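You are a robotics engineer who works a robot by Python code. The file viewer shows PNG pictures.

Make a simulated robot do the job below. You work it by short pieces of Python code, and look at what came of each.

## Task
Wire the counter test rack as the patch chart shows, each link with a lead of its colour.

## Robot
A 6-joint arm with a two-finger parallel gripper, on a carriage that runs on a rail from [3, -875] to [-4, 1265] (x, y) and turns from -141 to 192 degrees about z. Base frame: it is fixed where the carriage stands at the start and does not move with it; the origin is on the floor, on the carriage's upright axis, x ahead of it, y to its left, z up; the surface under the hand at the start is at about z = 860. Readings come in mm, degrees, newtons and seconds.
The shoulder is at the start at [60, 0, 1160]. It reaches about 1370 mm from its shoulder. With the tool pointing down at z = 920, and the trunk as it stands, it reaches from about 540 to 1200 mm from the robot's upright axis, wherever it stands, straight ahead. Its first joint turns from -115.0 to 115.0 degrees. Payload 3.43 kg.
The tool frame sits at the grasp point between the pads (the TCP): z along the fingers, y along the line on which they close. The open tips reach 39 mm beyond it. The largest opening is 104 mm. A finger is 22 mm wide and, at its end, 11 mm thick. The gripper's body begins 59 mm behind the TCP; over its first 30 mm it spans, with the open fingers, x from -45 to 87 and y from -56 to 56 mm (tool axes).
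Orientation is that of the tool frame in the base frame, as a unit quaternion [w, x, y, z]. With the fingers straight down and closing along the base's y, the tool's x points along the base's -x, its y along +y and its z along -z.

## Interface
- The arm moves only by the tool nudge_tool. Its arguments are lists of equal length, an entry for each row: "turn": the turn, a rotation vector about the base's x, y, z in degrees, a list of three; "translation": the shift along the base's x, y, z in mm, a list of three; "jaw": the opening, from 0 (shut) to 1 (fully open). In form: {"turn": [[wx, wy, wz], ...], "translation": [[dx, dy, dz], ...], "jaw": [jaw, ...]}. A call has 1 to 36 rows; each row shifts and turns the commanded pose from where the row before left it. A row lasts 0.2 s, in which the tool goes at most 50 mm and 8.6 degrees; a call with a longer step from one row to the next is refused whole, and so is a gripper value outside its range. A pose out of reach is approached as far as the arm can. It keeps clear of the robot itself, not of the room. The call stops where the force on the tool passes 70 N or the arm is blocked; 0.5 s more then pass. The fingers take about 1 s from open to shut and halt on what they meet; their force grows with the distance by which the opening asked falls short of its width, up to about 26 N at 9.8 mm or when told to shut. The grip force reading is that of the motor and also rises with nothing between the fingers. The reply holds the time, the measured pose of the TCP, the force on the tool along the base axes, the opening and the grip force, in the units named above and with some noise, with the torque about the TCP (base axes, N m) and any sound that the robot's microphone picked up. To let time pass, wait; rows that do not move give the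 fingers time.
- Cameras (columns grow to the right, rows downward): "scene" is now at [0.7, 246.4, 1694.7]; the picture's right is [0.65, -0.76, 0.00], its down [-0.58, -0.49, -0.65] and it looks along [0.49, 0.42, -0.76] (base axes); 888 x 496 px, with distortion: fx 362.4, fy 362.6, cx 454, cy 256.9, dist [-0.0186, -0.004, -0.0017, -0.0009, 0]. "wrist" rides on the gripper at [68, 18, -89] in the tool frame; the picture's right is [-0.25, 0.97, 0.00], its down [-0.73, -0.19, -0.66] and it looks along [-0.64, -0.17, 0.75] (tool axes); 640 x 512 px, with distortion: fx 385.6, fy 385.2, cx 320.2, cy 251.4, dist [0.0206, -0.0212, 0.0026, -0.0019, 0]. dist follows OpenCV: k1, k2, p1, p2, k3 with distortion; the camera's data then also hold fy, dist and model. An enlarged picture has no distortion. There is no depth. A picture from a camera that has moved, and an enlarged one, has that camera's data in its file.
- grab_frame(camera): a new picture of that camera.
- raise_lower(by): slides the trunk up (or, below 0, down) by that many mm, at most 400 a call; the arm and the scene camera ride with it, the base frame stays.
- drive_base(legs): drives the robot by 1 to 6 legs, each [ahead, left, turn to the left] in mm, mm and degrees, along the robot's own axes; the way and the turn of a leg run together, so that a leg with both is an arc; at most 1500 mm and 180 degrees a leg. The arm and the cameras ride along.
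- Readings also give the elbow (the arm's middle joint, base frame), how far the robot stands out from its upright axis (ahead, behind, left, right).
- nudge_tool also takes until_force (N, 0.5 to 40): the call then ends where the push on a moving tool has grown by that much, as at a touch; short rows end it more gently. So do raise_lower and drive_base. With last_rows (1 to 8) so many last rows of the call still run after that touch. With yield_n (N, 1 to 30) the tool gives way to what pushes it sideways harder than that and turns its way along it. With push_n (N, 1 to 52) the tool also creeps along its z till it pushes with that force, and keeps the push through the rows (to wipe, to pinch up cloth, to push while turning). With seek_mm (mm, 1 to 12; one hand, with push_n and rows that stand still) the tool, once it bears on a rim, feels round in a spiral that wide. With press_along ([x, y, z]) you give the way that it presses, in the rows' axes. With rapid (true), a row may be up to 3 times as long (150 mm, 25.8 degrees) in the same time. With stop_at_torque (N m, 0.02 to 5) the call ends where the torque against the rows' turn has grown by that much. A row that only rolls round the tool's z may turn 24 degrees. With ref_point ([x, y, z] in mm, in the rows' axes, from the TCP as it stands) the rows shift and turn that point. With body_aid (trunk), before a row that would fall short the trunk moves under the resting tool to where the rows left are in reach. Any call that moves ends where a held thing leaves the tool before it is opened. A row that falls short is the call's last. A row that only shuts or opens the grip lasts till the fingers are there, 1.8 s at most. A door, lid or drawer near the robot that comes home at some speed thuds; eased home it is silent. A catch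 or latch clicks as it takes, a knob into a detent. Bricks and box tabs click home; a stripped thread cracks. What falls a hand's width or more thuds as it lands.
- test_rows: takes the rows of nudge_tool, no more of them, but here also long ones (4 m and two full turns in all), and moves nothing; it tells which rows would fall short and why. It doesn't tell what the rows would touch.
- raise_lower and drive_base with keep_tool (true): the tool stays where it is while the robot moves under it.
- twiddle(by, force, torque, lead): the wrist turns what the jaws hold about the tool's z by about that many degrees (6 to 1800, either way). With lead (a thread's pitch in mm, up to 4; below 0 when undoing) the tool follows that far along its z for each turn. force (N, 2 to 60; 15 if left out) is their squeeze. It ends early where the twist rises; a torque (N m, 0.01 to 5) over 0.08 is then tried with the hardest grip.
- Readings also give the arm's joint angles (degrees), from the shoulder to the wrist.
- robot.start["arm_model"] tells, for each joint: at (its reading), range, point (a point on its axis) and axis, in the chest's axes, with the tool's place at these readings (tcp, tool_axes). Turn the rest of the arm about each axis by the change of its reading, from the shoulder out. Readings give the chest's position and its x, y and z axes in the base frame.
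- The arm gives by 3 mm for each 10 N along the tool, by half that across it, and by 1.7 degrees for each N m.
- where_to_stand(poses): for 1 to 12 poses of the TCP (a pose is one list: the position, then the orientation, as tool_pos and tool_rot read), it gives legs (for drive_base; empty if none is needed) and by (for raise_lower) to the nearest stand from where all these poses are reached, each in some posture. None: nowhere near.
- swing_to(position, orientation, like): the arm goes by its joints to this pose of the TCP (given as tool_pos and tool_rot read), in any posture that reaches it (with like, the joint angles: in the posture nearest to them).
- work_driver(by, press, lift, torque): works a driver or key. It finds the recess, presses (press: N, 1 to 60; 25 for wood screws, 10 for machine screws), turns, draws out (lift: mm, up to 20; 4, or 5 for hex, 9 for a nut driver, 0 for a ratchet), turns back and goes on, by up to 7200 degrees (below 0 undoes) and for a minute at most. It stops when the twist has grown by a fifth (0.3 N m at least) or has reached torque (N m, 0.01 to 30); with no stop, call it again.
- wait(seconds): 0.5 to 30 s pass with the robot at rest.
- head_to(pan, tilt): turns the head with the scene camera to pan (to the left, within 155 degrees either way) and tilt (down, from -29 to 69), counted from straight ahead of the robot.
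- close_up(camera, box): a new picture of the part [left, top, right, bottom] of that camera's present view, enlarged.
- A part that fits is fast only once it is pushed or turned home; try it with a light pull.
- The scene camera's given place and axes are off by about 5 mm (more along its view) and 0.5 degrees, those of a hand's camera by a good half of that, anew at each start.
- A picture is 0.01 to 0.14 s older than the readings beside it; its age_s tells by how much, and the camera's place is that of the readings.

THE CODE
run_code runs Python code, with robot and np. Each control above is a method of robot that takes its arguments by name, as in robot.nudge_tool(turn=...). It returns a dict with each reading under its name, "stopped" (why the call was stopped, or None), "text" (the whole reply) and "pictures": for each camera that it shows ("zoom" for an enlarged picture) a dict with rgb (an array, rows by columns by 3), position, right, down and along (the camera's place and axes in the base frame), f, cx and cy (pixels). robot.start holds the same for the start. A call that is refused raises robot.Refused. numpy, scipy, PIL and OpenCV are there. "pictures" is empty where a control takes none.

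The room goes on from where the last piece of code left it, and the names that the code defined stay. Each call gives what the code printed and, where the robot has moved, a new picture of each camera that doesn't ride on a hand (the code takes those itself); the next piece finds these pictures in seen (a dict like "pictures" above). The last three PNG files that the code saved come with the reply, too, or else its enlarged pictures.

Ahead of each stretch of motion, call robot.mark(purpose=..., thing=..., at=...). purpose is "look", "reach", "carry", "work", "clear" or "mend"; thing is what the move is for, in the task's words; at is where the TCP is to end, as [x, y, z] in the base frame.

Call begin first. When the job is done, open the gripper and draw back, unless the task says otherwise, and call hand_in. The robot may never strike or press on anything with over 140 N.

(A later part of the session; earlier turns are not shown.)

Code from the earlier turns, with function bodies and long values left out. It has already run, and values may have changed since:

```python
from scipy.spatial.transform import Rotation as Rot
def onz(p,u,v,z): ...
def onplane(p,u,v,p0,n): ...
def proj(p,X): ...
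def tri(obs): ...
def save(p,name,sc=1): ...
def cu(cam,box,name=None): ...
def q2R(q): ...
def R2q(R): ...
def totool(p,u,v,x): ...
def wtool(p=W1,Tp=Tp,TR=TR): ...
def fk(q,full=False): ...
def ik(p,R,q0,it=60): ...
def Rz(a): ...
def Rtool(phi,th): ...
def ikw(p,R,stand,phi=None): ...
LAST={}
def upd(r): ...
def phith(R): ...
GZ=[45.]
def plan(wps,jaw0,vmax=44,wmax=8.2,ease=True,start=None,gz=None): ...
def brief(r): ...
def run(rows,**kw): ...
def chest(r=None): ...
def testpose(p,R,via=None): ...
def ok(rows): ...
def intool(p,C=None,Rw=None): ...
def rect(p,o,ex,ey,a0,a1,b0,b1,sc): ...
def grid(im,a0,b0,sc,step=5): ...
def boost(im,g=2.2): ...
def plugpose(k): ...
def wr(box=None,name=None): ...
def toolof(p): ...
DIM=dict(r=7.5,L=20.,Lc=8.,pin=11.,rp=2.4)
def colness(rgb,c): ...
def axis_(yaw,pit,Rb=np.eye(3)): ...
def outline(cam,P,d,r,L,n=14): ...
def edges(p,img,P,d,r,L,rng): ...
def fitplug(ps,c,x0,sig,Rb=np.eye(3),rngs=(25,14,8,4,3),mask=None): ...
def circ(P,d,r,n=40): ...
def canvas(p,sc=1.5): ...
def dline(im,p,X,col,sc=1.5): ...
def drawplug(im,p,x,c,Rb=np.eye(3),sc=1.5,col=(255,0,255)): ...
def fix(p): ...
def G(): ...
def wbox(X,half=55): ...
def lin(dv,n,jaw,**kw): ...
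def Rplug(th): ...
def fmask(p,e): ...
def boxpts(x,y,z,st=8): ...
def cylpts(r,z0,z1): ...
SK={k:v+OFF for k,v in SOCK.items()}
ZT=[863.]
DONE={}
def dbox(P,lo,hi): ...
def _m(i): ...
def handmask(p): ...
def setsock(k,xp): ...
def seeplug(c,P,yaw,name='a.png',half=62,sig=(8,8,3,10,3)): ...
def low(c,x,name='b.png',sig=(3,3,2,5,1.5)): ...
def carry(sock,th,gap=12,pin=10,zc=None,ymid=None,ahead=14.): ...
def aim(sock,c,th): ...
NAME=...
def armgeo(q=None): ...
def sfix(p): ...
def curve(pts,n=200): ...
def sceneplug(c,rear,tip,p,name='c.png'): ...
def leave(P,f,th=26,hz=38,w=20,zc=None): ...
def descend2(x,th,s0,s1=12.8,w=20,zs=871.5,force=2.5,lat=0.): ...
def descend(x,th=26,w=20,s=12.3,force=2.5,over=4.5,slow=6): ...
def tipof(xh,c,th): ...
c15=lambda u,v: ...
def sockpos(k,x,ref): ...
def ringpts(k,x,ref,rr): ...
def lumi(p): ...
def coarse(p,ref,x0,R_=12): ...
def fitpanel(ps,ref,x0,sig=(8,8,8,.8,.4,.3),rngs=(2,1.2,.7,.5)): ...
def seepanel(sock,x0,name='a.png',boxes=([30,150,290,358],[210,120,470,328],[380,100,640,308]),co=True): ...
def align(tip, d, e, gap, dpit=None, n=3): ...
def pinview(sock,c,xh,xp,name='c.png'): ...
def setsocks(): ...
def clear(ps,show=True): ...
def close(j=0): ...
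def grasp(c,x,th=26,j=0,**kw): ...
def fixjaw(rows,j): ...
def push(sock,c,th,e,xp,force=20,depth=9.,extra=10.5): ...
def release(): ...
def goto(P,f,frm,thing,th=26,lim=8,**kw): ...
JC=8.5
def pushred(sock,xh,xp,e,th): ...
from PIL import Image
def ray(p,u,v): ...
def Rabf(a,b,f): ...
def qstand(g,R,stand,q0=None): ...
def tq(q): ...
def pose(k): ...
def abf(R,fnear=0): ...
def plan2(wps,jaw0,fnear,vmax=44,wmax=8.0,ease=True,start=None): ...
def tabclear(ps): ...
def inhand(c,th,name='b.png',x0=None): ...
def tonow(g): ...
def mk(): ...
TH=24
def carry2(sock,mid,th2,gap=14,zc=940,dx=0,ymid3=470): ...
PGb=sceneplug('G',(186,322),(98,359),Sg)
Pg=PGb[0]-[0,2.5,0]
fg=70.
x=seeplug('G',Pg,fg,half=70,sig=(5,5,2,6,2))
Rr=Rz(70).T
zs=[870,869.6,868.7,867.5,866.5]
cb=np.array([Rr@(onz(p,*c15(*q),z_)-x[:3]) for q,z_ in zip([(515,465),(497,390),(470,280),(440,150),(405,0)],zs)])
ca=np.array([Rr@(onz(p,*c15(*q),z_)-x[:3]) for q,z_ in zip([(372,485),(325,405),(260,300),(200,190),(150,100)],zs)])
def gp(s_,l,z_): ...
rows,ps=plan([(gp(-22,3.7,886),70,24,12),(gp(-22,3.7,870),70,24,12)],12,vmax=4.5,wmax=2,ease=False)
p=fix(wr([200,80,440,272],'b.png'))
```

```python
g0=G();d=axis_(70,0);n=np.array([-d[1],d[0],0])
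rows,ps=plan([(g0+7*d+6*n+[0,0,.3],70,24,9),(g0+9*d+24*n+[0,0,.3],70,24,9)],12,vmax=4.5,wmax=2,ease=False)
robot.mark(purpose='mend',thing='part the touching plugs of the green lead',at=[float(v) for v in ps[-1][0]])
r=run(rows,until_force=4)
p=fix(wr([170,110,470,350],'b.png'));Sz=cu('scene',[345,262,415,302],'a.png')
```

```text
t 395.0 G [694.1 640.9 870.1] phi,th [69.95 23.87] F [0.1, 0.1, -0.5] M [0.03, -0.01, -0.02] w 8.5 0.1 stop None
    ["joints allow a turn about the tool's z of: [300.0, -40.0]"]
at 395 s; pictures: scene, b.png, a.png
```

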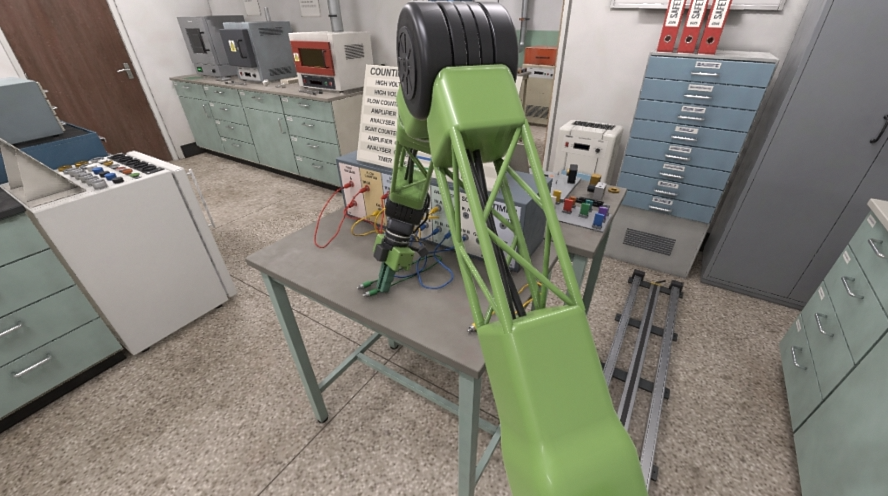

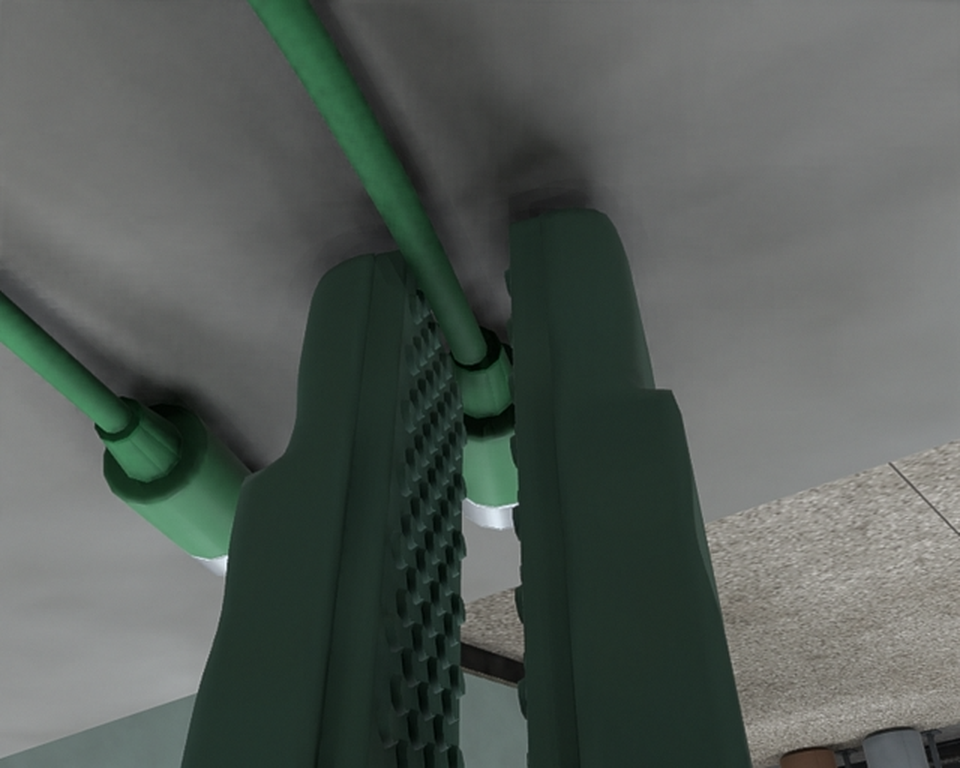

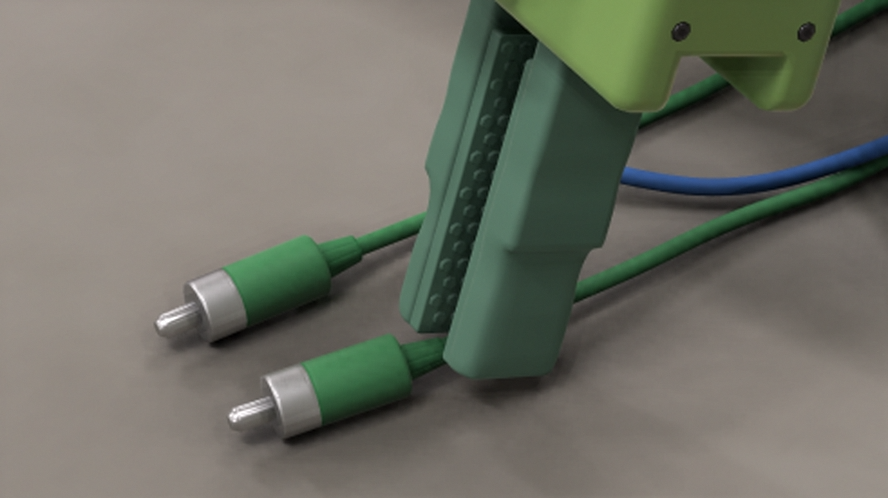

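```python
A,fa=sceneplug('G',(319,265),(155,326),Sz);B,fb=sceneplug('G',(398,367),(229,420),Sz)
off=x[:3]-PGb[0];off[2]=0;Bp=B+off;print(off,Bp,Rz(70).T@(Bp-G()))
fb2=fb-1.5
gt=Bp+12.8*axis_(fb2,0);gt[2]=871.3
g0=G();gm=Bp-13*axis_(fb2,0);gm[2]=871.6
rows,ps=plan([(gm,69,24,22),(gt,fb2,24,22)],9,vmax=6,wmax=2,ease=False)
rows['jaw']=[22/104]*len(rows['jaw']);print(np.round(rows['translation'],1))
```

```text
scene plug [739.5 645.1 870. ] 66.0 36.8
scene plug [702.  662.1 870. ] 60.1 35.8
[ 2.282 -3.891  0.   ] [704.257 658.205 870.   ] [19.7   -3.594 -0.092]
[[ 2.6  5.   1.4]
 [ 2.7  5.1  0.1]
 [ 2.7  5.1 -0. ]
 [ 2.4  4.4 -0. ]
 [ 1.9  3.6 -0.1]
 [ 1.6  3.  -0.1]
 [ 1.4  2.6 -0.1]]
at 395 s; pictures: none, as the robot has not moved
```

```python
fb2=60.5
gt=Bp+12.6*axis_(fb2,0);gt[2]=871.0
rows,ps=plan([(gm,67,24,22),(gt,fb2,24,22)],9,vmax=5,wmax=2,ease=True);rows['jaw']=[22/104]*len(rows['jaw'])
ok(rows);robot.mark(purpose='reach',thing='plug of the green lead',at=[float(v) for v in ps[-1][0]])
r=run(rows,until_force=3)
x2=low('G',np.r_[Bp,fb2,-.5,DIM['r'],DIM['L']],'b.png',sig=(5,5,1.5,6,1.5))
```

```text
t 397.3 G [710.5 669.9 870.8] phi,th [60.65 24.25] F [-0.7, -0.8, 0.2] M [0.0, -0.03, 0.0] w 21.9 0.0 stop None
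    ["joints allow a turn about the tool's z of: [290.0, -50.0]"]
plug [708.71 665.97 871.38  60.18  -0.14] rel [-4.33 -0.41  0.54] med 1.08 inl 18/25
at 398 s; pictures: scene, b.png
```

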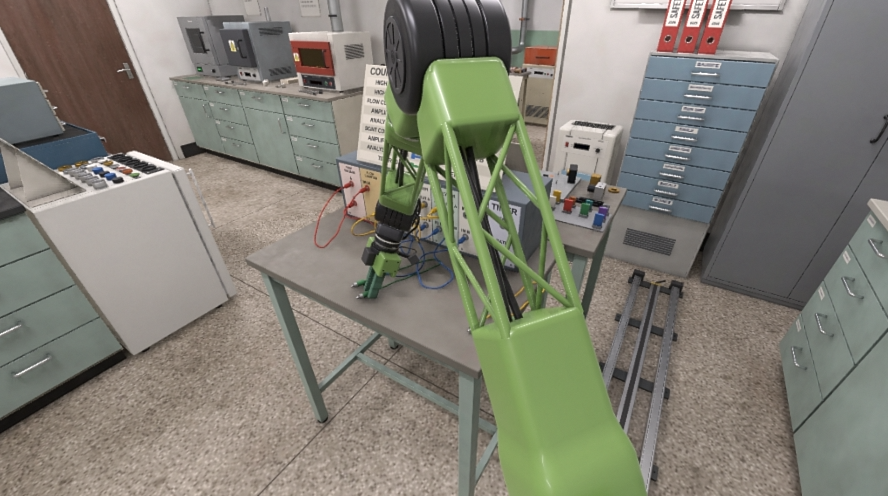

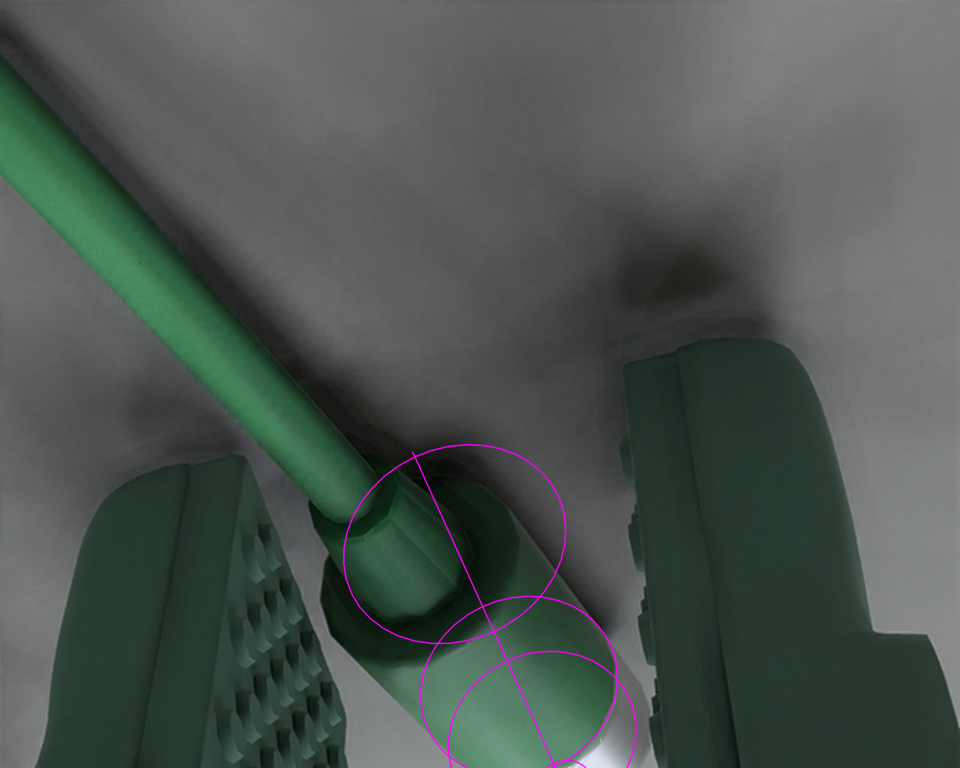

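```python
pz=fix(wr([225,140,425,300]))
best=None
for yw in (68,74,80):
    x0=np.r_[G()[:2]+(Rz(60.6)@np.array([-2.5,-3,0]))[:2],870.3,yw,-.5,DIM['r'],DIM['L']]
    xx,inf=fitplug(pz,'G',x0,[4,4,1,8,1.5,.001,.001],mask=fmask);print(xx.round(2),inf['med'],inf['inl'],inf['n'])
    if best is None or inf['inl']>best[1]: best=(xx,inf['inl'])
x2=best[0];im=canvas(pz);drawplug(im,pz,x2,'G');Image.fromarray(im).save('b.png')
print(Rz(60.6).T@(x2[:3]-G()))
Sz=cu('scene',[335,268,405,308],'a.png')
```

```text
[714.57 669.52 869.42  68.71  -1.07   6.85  19.25] 0.24883056946030807 57 57
[714.64 669.57 869.36  68.81  -1.02   6.85  19.25] 0.2400164723875462 57 57
[714.65 669.57 869.35  68.85  -0.97   6.85  19.25] 0.23223686906970747 57 57
[ 1.648 -3.767 -1.426]
at 398 s; pictures: b.png, a.png
```

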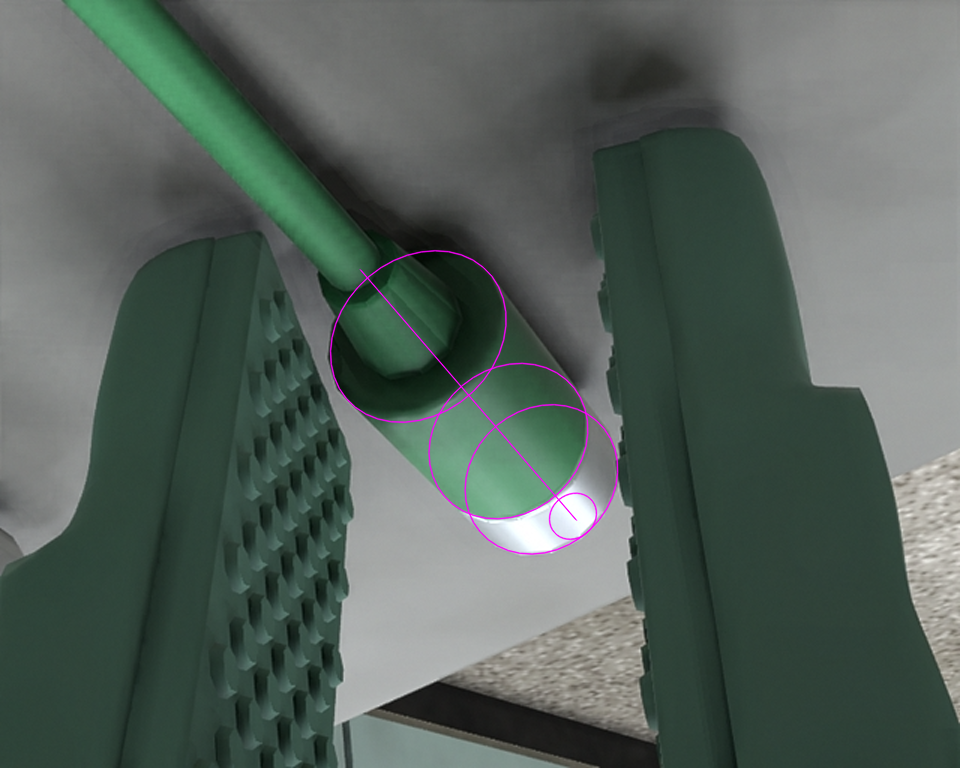

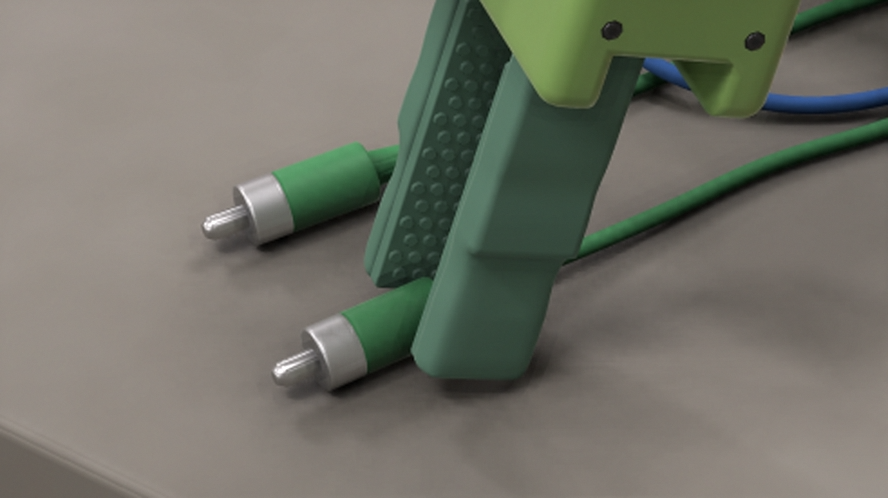

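```python
d=axis_(x2[3],0);n=np.array([-d[1],d[0],0]);gt=x2[:3]+13.3*d-.8*n;gt[2]=871.2
dv=gt-G();al=(dv@d)*d;la=dv-al;print(dv,al,la)
dR=Rot.from_matrix(Rtool(x2[3],24)@LAST['R'].T).as_rotvec()*180/np.pi
W=[(0.0,.7,.5),(.3,.3,.5),(.45,0,0),(.25,0,0)]
r=run(dict(turn=[[float(v) for v in dR*w[2]] for w in W],translation=[[float(v) for v in al*w[0]+la*w[1]] for w in W],jaw=[26/104]*4),ref_point=[float(v) for v in GZ[0]*LAST['R'][:,2]])
x2=low('G',x2,'b.png',sig=(5,5,1.5,6,1.5))
```

```text
[ 9.666 11.688  0.359] [ 5.23  13.417  0.   ] [ 4.436 -1.729  0.359]
t 398.9 G [722.  681.1 871.4] phi,th [68.84 23.92] F [0.2, 0.1, 0.4] M [-0.01, -0.01, -0.02] w 26.3 0.1 stop None
    ["joints allow a turn about the tool's z of: [300.0, -40.0]"]
plug [716.09 669.83 870.37  69.4   -0.95] rel [-12.68   1.46  -1.03] med 0.23 inl 70/70
at 399 s; pictures: scene, b.png
```

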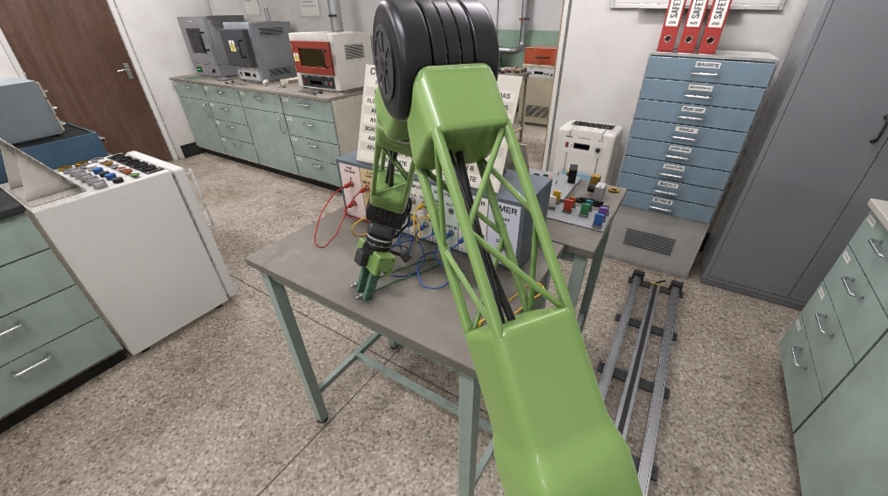

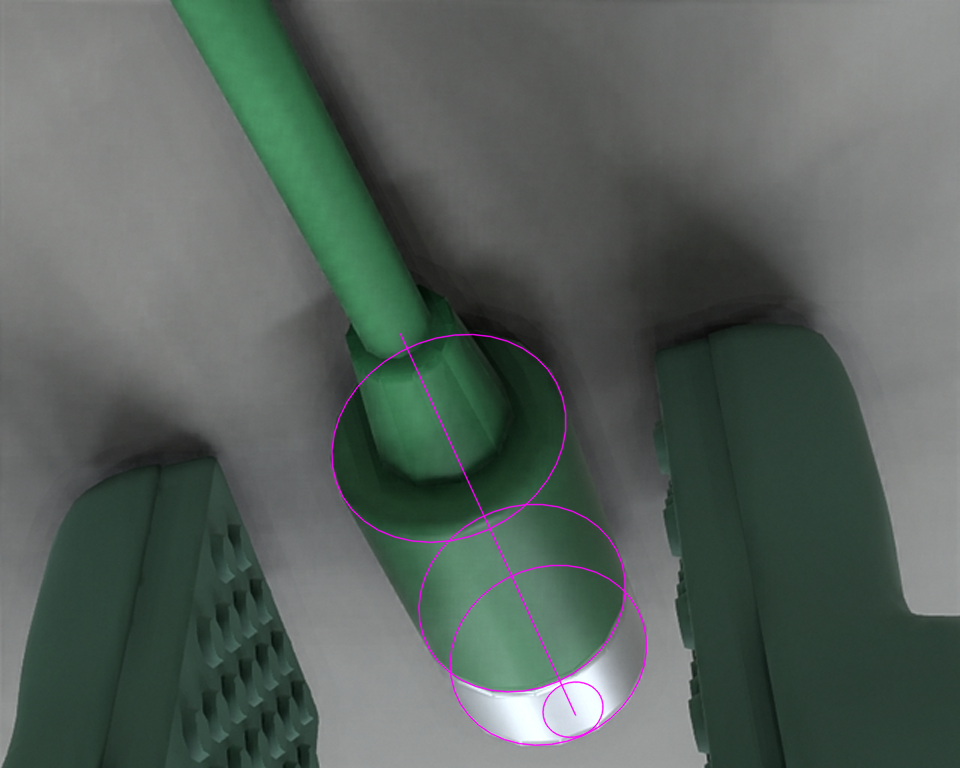

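```python
r=run(dict(turn=[[0,0,0]]*3,translation=[[0,0,-1.4],[0,0,-1.5],[0,0,0]],jaw=[16.5/104,16.5/104,JC/104]))
xh=inhand('G',TH,'a.png')
Sg=cu('scene',[340,240,470,310],'b.png')
```

```text
t 399.8 G [721.7 680.4 868.8] phi,th [68.86 23.98] F [1.1, 1.7, 2.4] M [0.02, 0.01, -0.01] w 14.0 11.7 stop None
    ["joints allow a turn about the tool's z of: [300.0, -40.0]"]
in hand: rear at [-13.69  -0.26   0.92] yaw,pitch [-0.29 -0.75] med 0.46 inl 43/44
at 400 s; pictures: scene, a.png, b.png
```

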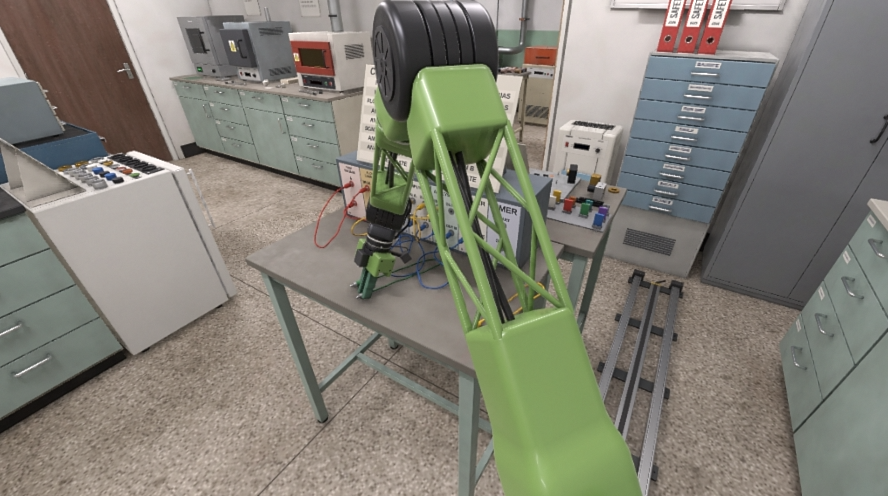

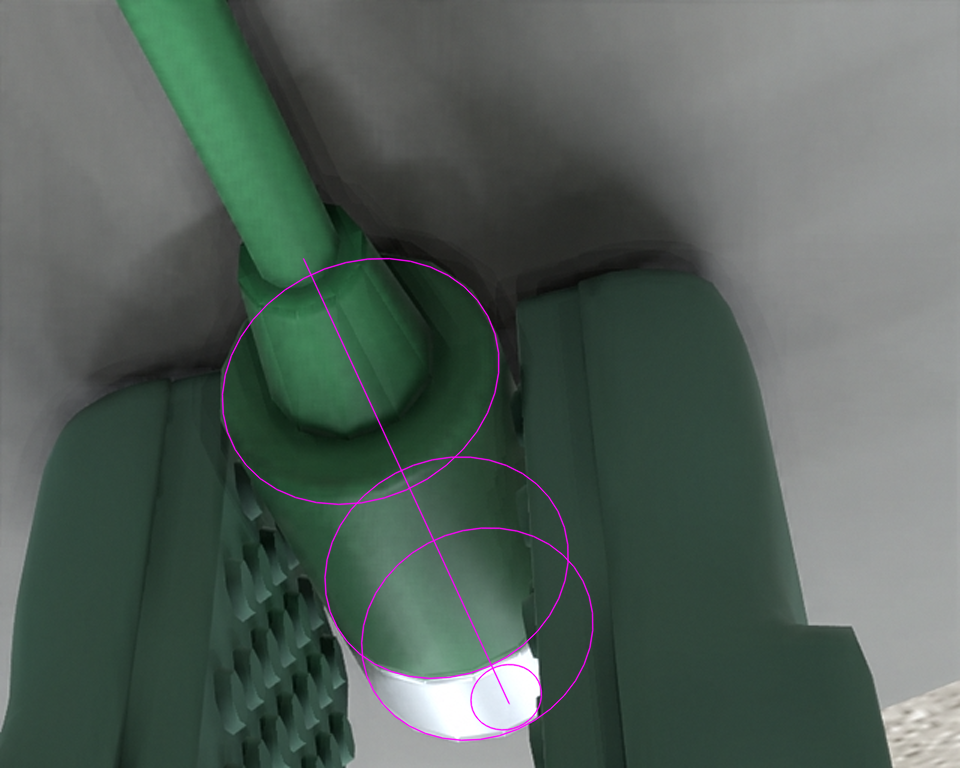

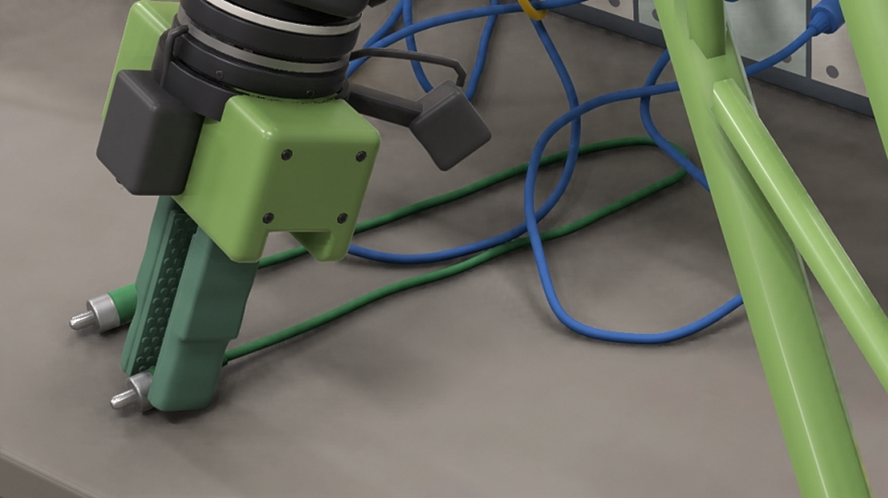

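```python
s=SK['CG'];rel=Rplug(TH).T@(xh[:3]-[0,0,GZ[0]]);ge=np.array([s[0]+.5,s[1]+14+10+27.55+rel[0],s[2]-rel[2]+.3])
wps=[([706,678,897],68,24,JC),([625,660,906],55,24,JC),([556,600,920],3,24.5,JC),([546,478,932],-77,24.8,JC),(ge,-89.7,24.8,JC)]
rows,ps=plan(wps,JC,vmax=32,wmax=7.5);assert clear(ps)>8;tabclear(ps);ok(rows)
robot.mark(purpose='carry',thing='green lead plug to '+NAME['CG'],at=[float(v) for v in ps[-1][0]])
r=run(rows);assert not r['stopped'];print('planned',ge.round(1))
xh,xp,e=aim('CG','G',TH)
```

```text
clear [(11.6, 'fing-plug CIB', 24), (26.3, 'fing-rack', 24), (29.7, 'box-rack', 24), (42.0, 'body-rack', 24)] of 25 q [ -1.  32.   0. 109. -41.  27.  80.]
table {'fing': (13.8, 0), 'body': (78.2, 0), 'box': (107.2, 0), 'cam': (73.5, 0), 'fl': (130.6, 0), 'wrist': (177.0, 0), 'fore': (222.6, 0)} 
 qmin [ -12.   24.    0.  104.  -44.    6. -126.] qmax [ -0.  37.   0. 126.  57.  49.  80.] maxstep [ 2.   1.9  0.   3.6 29.5  3.9 36.5]
t 405.9 G [554.1 417.4 925.5] phi,th [-89.85  24.75] F [-0.3, -0.8, 0.2] M [0.02, 0.04, 0.03] w 14.0 11.7 stop None
    ["joints allow a turn about the tool's z of: [90.0, -250.0]"]
planned [552.8 418.1 926.2]
in hand: rear at [-13.43  -0.39   0.55] yaw,pitch [-0.3  -1.23] med 0.30 inl 40/41
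panel [553.22 379.93 926.55   0.32   0.05   0.08] TG:40/0.10 s6+:20/0.17 s6-:20/0.16 CIB:21/0.04 CG:12/0.23 s5+:20/0.18 s6+:20/0.17 NOB:30/0.06 CIB:29/0.05 s4-:20/0.16 s5+:20/0.16
socket - tip [ -0.35 -13.37   0.98] dir [-0.003 -1.    -0.008]
at 407 s; pictures: scene, b.png, a.png
```

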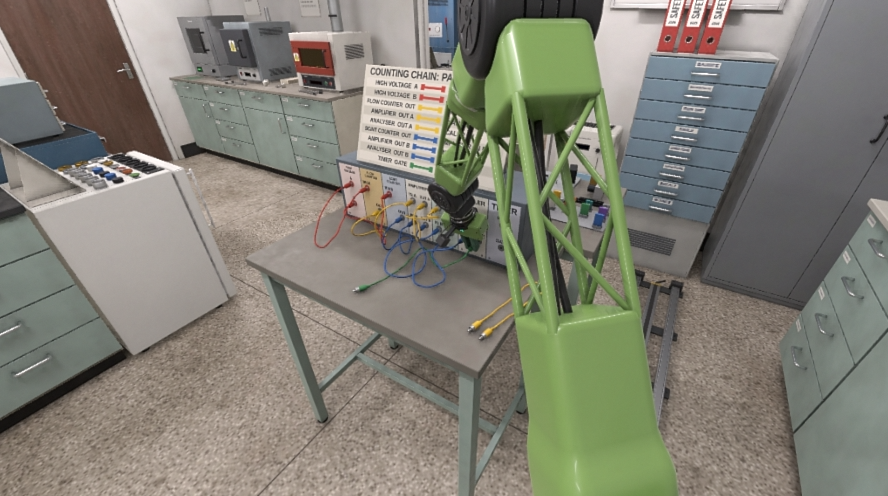

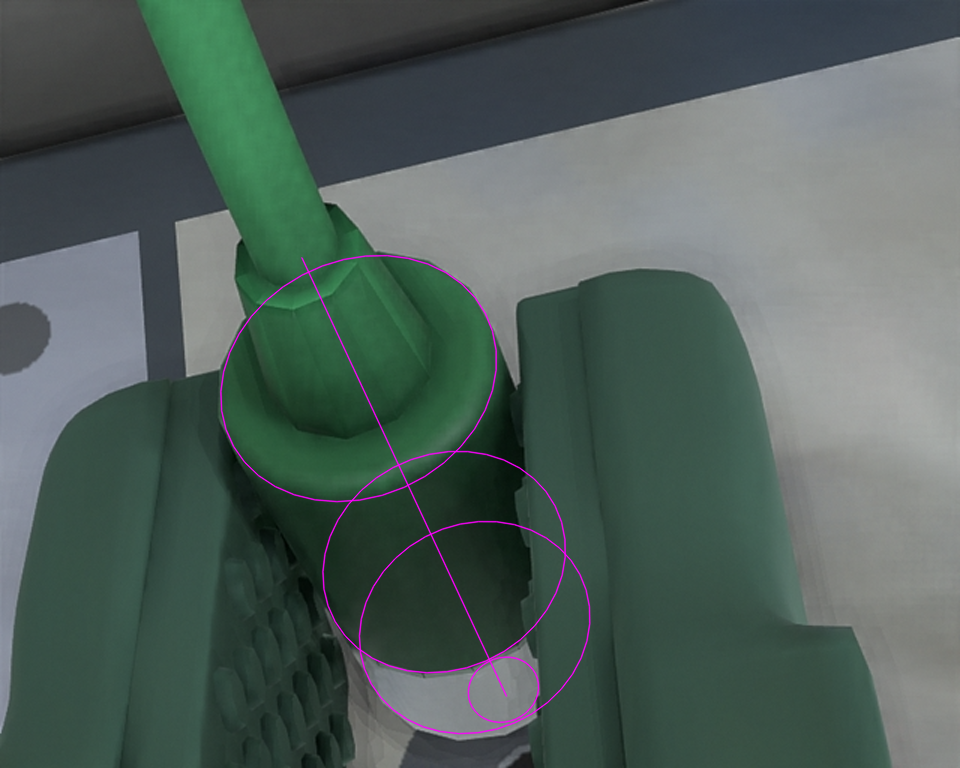

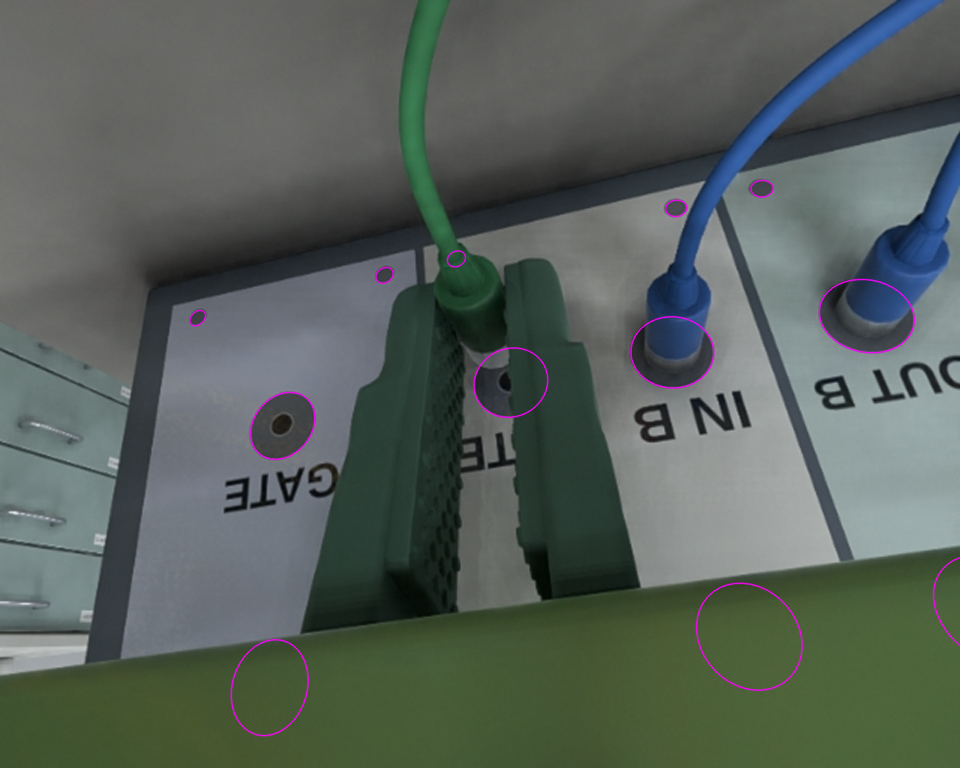

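```python
xp,e,sn=push('CG','G',TH,e+[.4,0,-.3],xp,extra=11.5)
pt=wr([100,210,230,314],'c.png')
Sg=cu('scene',[340,240,480,315],'b.png')
```

```text
t 410.4 G [552.  395.7 926.3] phi,th [-89.7  24.1] F [3.0, 5.1, 0.0] M [0.14, -0.06, 0.05] w 13.2 25.9 stop stopped in row 16: the force on the tool changed by as much as was asked; the commanded pose now lies on the row's line, as far along as the tool got
    ["joints allow a turn about the tool's z of: [90.0, -250.0]", 'heard: snap', "stopped in row 16: the force on the tool changed by as much as was asked; the commanded pose now lies on the row's line, as far along as the tool got"]
in hand: rear at [-13.23  -0.37   0.15] yaw,pitch [-0.31 -0.09] med 0.42 inl 32/35
panel [551.38 380.78 926.41   0.33   0.18  -0.05] TG:40/0.14 s6+:15/0.12 s6-:20/0.14 CIB:19/0.02 CG:5/0.07 s5-:7/0.45 s6+:20/0.19 NOB:30/0.06 CIB:29/0.03 s5+:8/0.09
socket - tip [-0.17  9.39 -0.05] SNAP
at 410 s; pictures: scene, a.png, c.png, b.png
```

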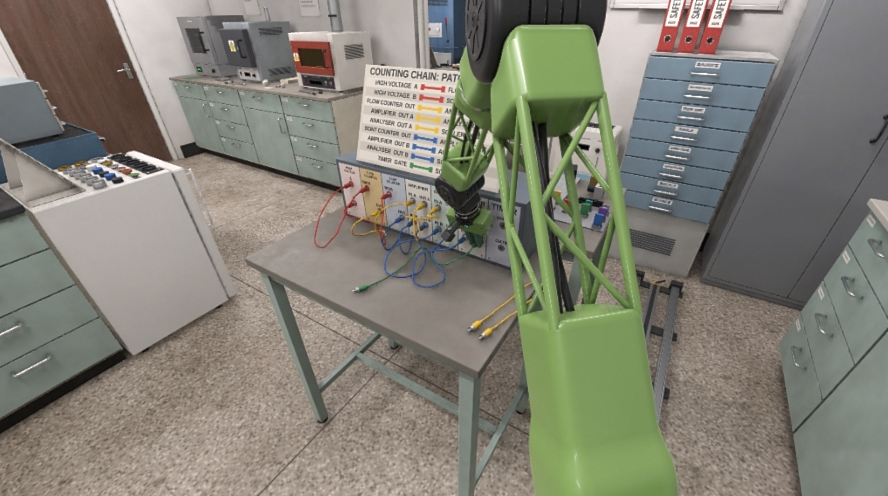

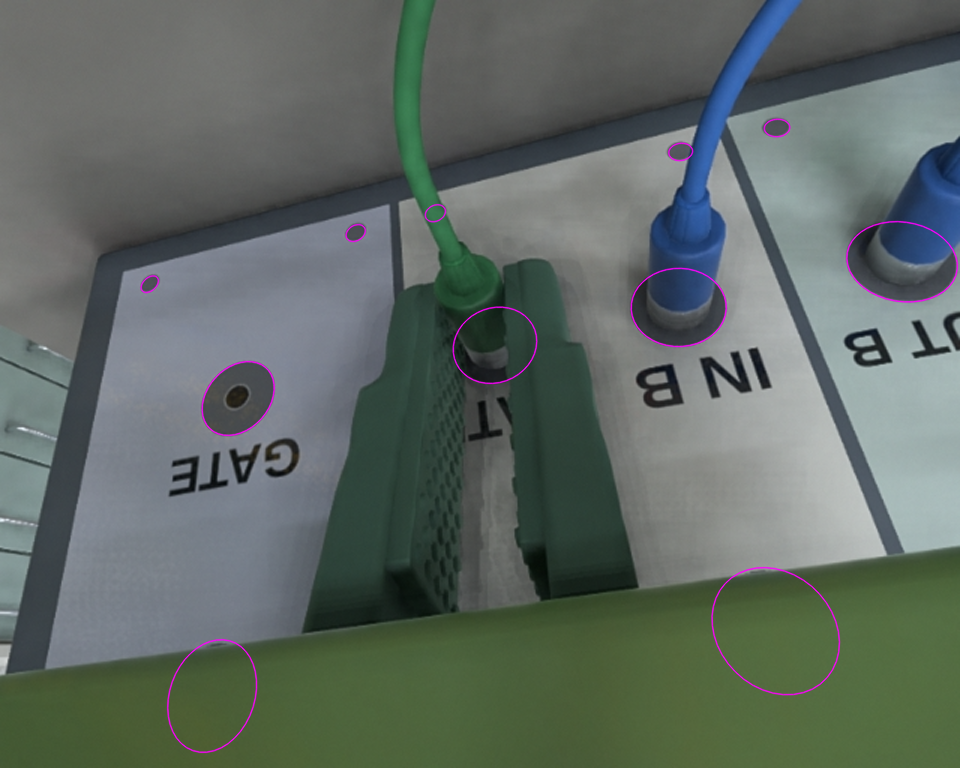

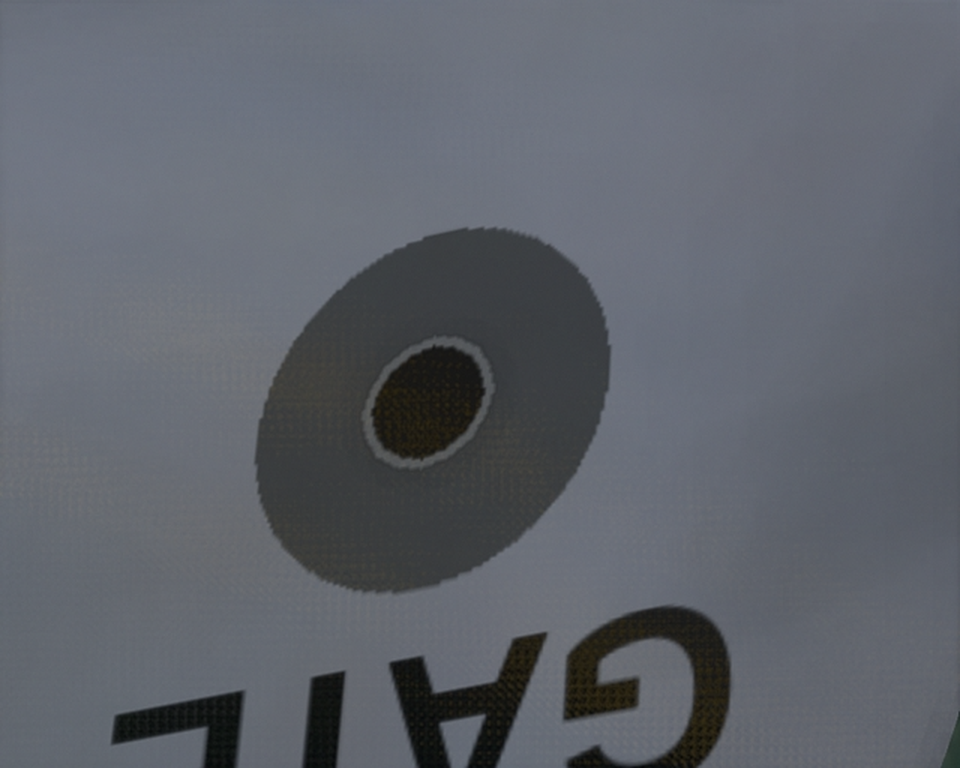

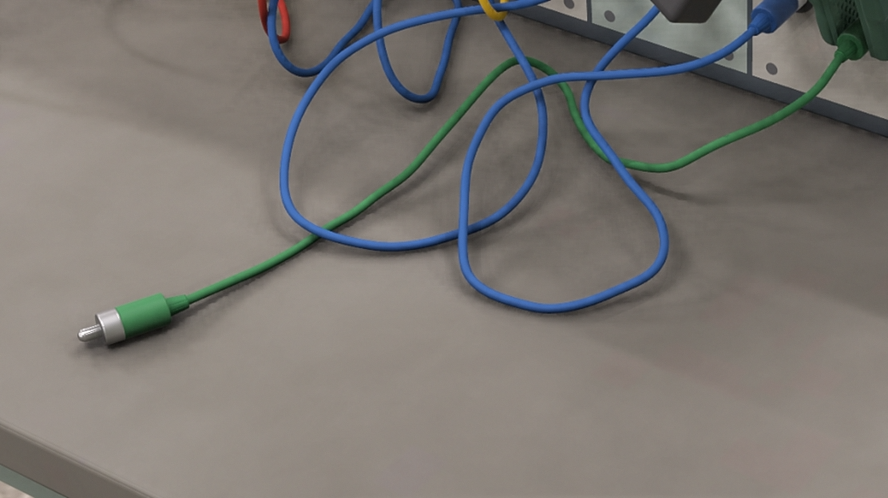

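```python
def ab(f,th): return th*np.cos(np.radians(f)),th*np.sin(np.radians(f))
def leave(P,f,th=26,hz=38,w=20,zc=None):
    g0=G();z=LAST['R'][:,2];a0,b0,f0=abf(LAST['R'],-90);gt=np.array(P)+12.6*axis_(f,0);gt[2]=ZT[0]+7+hz
    zc=zc or max(g0[2]+50,975);a1,b1=ab(f,th)
    y2=max(520,.5*(g0[1]+gt[1])+25)
    wps=[(g0-38*z,a0,b0,f0,26),([g0[0]*.88+gt[0]*.12,470,zc],a0*.8,b0*.8,-90+min(28,(f+90)*.25),24),([g0[0]*.4+gt[0]*.6,y2+15,.5*(zc+975)-5],a1*.3,b1*.25,-90+(f+90)*.6,22),
         ([gt[0],max(gt[1],555),gt[2]+28],a1*.9,b1*.9,f-10,w),(gt,a1,b1,f,w)]
    return plan2(wps,26,-90)
P,f=sceneplug('G',(163,308),(79,338),Sg);P=P+off
rows,ps=leave(P,f,24);tabclear(ps)
goto(P,f,'CG','other plug of the green lead',th=24,lim=6)
DONE['CG']='G'
x=seeplug('G',P,f,half=70)
```

```text
scene plug [738.5 662.3 870. ] 64.5 36.0
table {'fing': (39.7, 22), 'body': (104.1, 22), 'box': (133.1, 22), 'cam': (99.3, 22), 'fl': (156.5, 22), 'wrist': (202.1, 22), 'fore': (243.6, 22)} 
 qmin [ -13.   28.    0.   98.  -36.   29. -120.] qmax [ -0.  37.   0. 108.  31.  53.  74.] maxstep [ 1.3  2.2  0.   1.2  4.4  2.2 10.4]
clear [(45.7, 'fing-rack', 0), (46.6, 'box-rack', 0), (48.1, 'fing-plug CIB', 0), (53.3, 'body-rack', 0)] of 21 q [ -13.   37.    0.  100.   31.   51. -120.]
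t 411.4 G [552.1 395.9 926.3] phi,th [-89.59  24.08] F [0.4, -0.2, 0.4] M [0.05, -0.01, -0.03] w 26.0 0.0 stop None
    ['mean force: [0.11, 0.13, 0.13]', "joints allow a turn about the tool's z of: [90.0, -250.0]"]
t 416.5 G [747.4 667.2 907.1] phi,th [64.11 24.52] F [-0.2, -0.1, -0.1] M [0.01, -0.02, -0.02] w 20.3 0.2 stop None
    ["joints allow a turn about the tool's z of: [290.0, -50.0]"]
plug [739.3  654.58 869.33  61.97  -0.81] med 0.24 inl 70/70
at 416 s; pictures: scene, a.png
```

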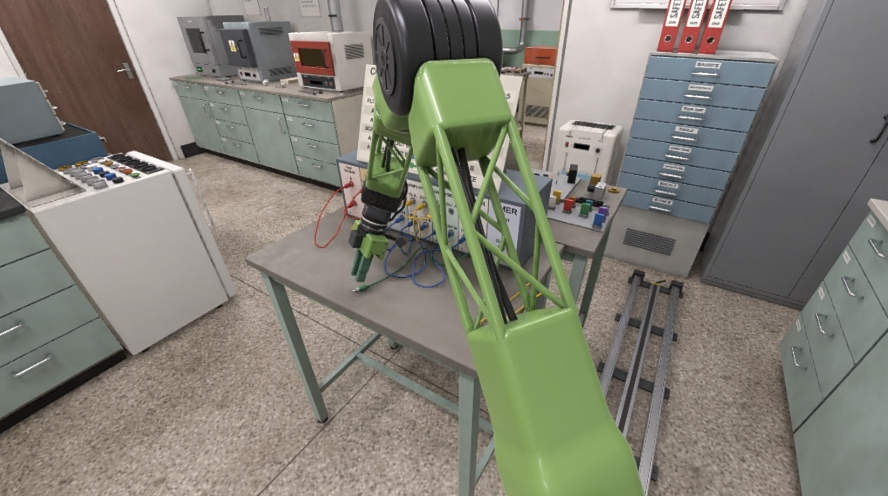

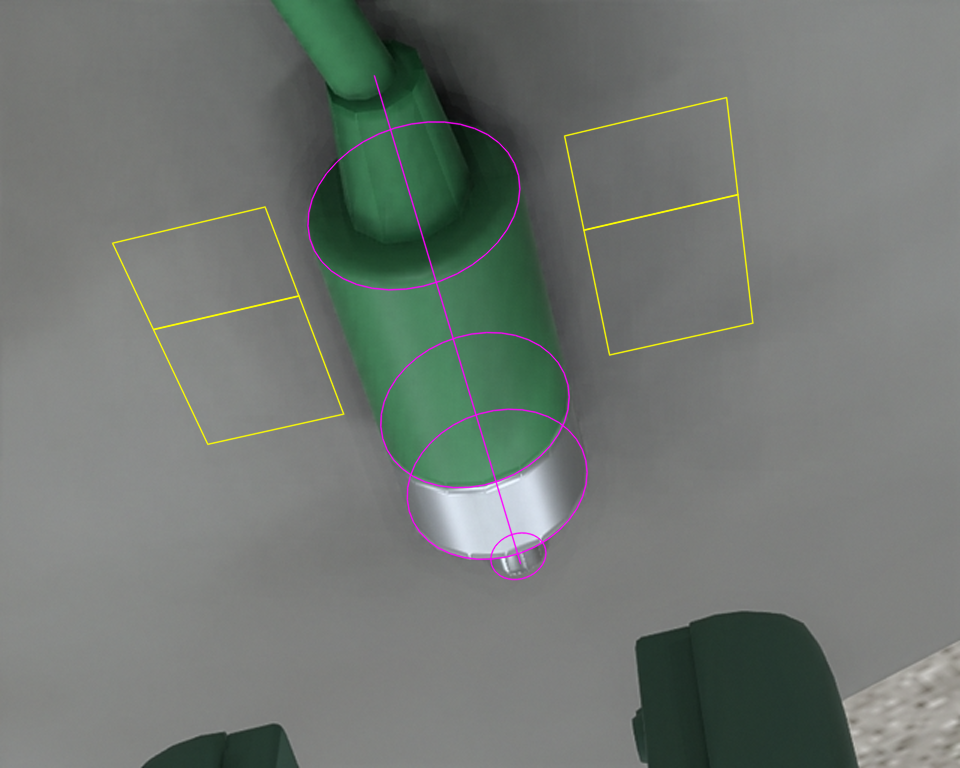

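```python
xh=grasp('G',x,TH,j=JC,s=13,over=5.5)
s=SK['TG'];rel=Rplug(TH).T@(xh[:3]-[0,0,GZ[0]]);ge=np.array([s[0]+.7,s[1]+14+10+27.55+rel[0],s[2]-rel[2]+.3]);g0=G();f0=phith(LAST['R'])[0]
th2=24.7
wps=[(g0+[-16,0,30],*ab(f0,23),f0,JC),([630,655,912],7,13,45,JC),([530,595,930],3,-2,-8,JC),([480,478,936],1,-21,-77,JC),(ge,*ab(-89.7,th2),-89.7,JC)]
rows,ps=plan2(wps,JC,60,vmax=32,wmax=7.5);assert clear(ps)>8;tabclear(ps);ok(rows)
robot.mark(purpose='carry',thing='green lead plug to '+NAME['TG'],at=[float(v) for v in ps[-1][0]])
r=run(rows);assert not r['stopped'];print('planned',ge.round(1))
xh,xp,e=aim('TG','G',TH)
```

```text
clear [(61.5, 'cam-table', 7), (66.3, 'body-table', 7), (95.3, 'box-table', 7), (118.7, 'fl-table', 7)] of 8 q [ -12.   39.    0.  102.   33.   47. -121.]
t 419.9 G [744.6 668.  869.4] phi,th [62.23 24.2 ] F [0.1, -0.2, -0.2] M [0.0, 0.0, 0.0] w 20.3 0.1 stop stopped in row 14: the force on the tool changed by as much as was asked; the commanded pose now lies on the row's line, as far along as the tool got
    ["joints allow a turn about the tool's z of: [290.0, -50.0]", "stopped in row 14: the force on the tool changed by as much as was asked; the commanded pose now lies on the row's line, as far along as the tool got"]
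plug [739.31 656.23 869.62  61.8   -0.97] rel [-12.86  -0.76   0.18] med 0.23 inl 70/70
t 420.7 G [744.2 666.3 869.8] phi,th [62.23 24.2 ] F [1.5, -0.1, 3.0] M [-0.01, 0.02, 0.0] w 13.9 14.1 stop None
    ["joints allow a turn about the tool's z of: [290.0, -50.0]"]
in hand: rear at [-12.45  -0.26   0.57] yaw,pitch [-0.29 -0.72] med 0.28 inl 39/43
clear [(27.3, 'fing-rack', 24), (30.6, 'box-rack', 24), (37.3, 'fing-plug CG', 24), (42.9, 'body-rack', 24)] of 25 q [  3.  29.   0. 116. -45.  22.  81.]
table {'fing': (14.7, 0), 'body': (79.2, 0), 'box': (108.1, 0), 'cam': (74.7, 0), 'fl': (131.7, 0), 'wrist': (177.5, 0), 'fore': (222.0, 0)} 
 qmin [ -12.   24.    0.  102.  -45.   22. -120.] qmax [  3.  38.   0. 121.  33.  48.  81.] maxstep [ 1.   2.1  0.   3.1  4.7  2.1 10.7]
t 426.2 G [483.  420.  926.8] phi,th [-89.72  24.49] F [-1.0, 0.3, 0.3] M [0.0, -0.03, 0.02] w 13.9 14.5 stop None
    ["joints allow a turn about the tool's z of: [90.0, -250.0]"]
planned [482.9 419.1 926.5]
in hand: rear at [-12.27  -0.41   0.27] yaw,pitch [-0.3  -1.26] med 0.29 inl 33/36
panel [482.28 380.43 927.61   0.14   0.23   0.17] s6-:16/0.11 TG:12/0.14 s5-:20/0.19 s6+:20/0.19 s6-:17/0.12 CIB:19/0.09 CG:29/0.08 s5+:13/0.12 s5-:20/0.20 s6+:20/0.17
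socket - tip [ -0.21 -14.28   1.17] dir [-0.    -1.    -0.013]
at 426 s; pictures: scene, b.png, a.png
```

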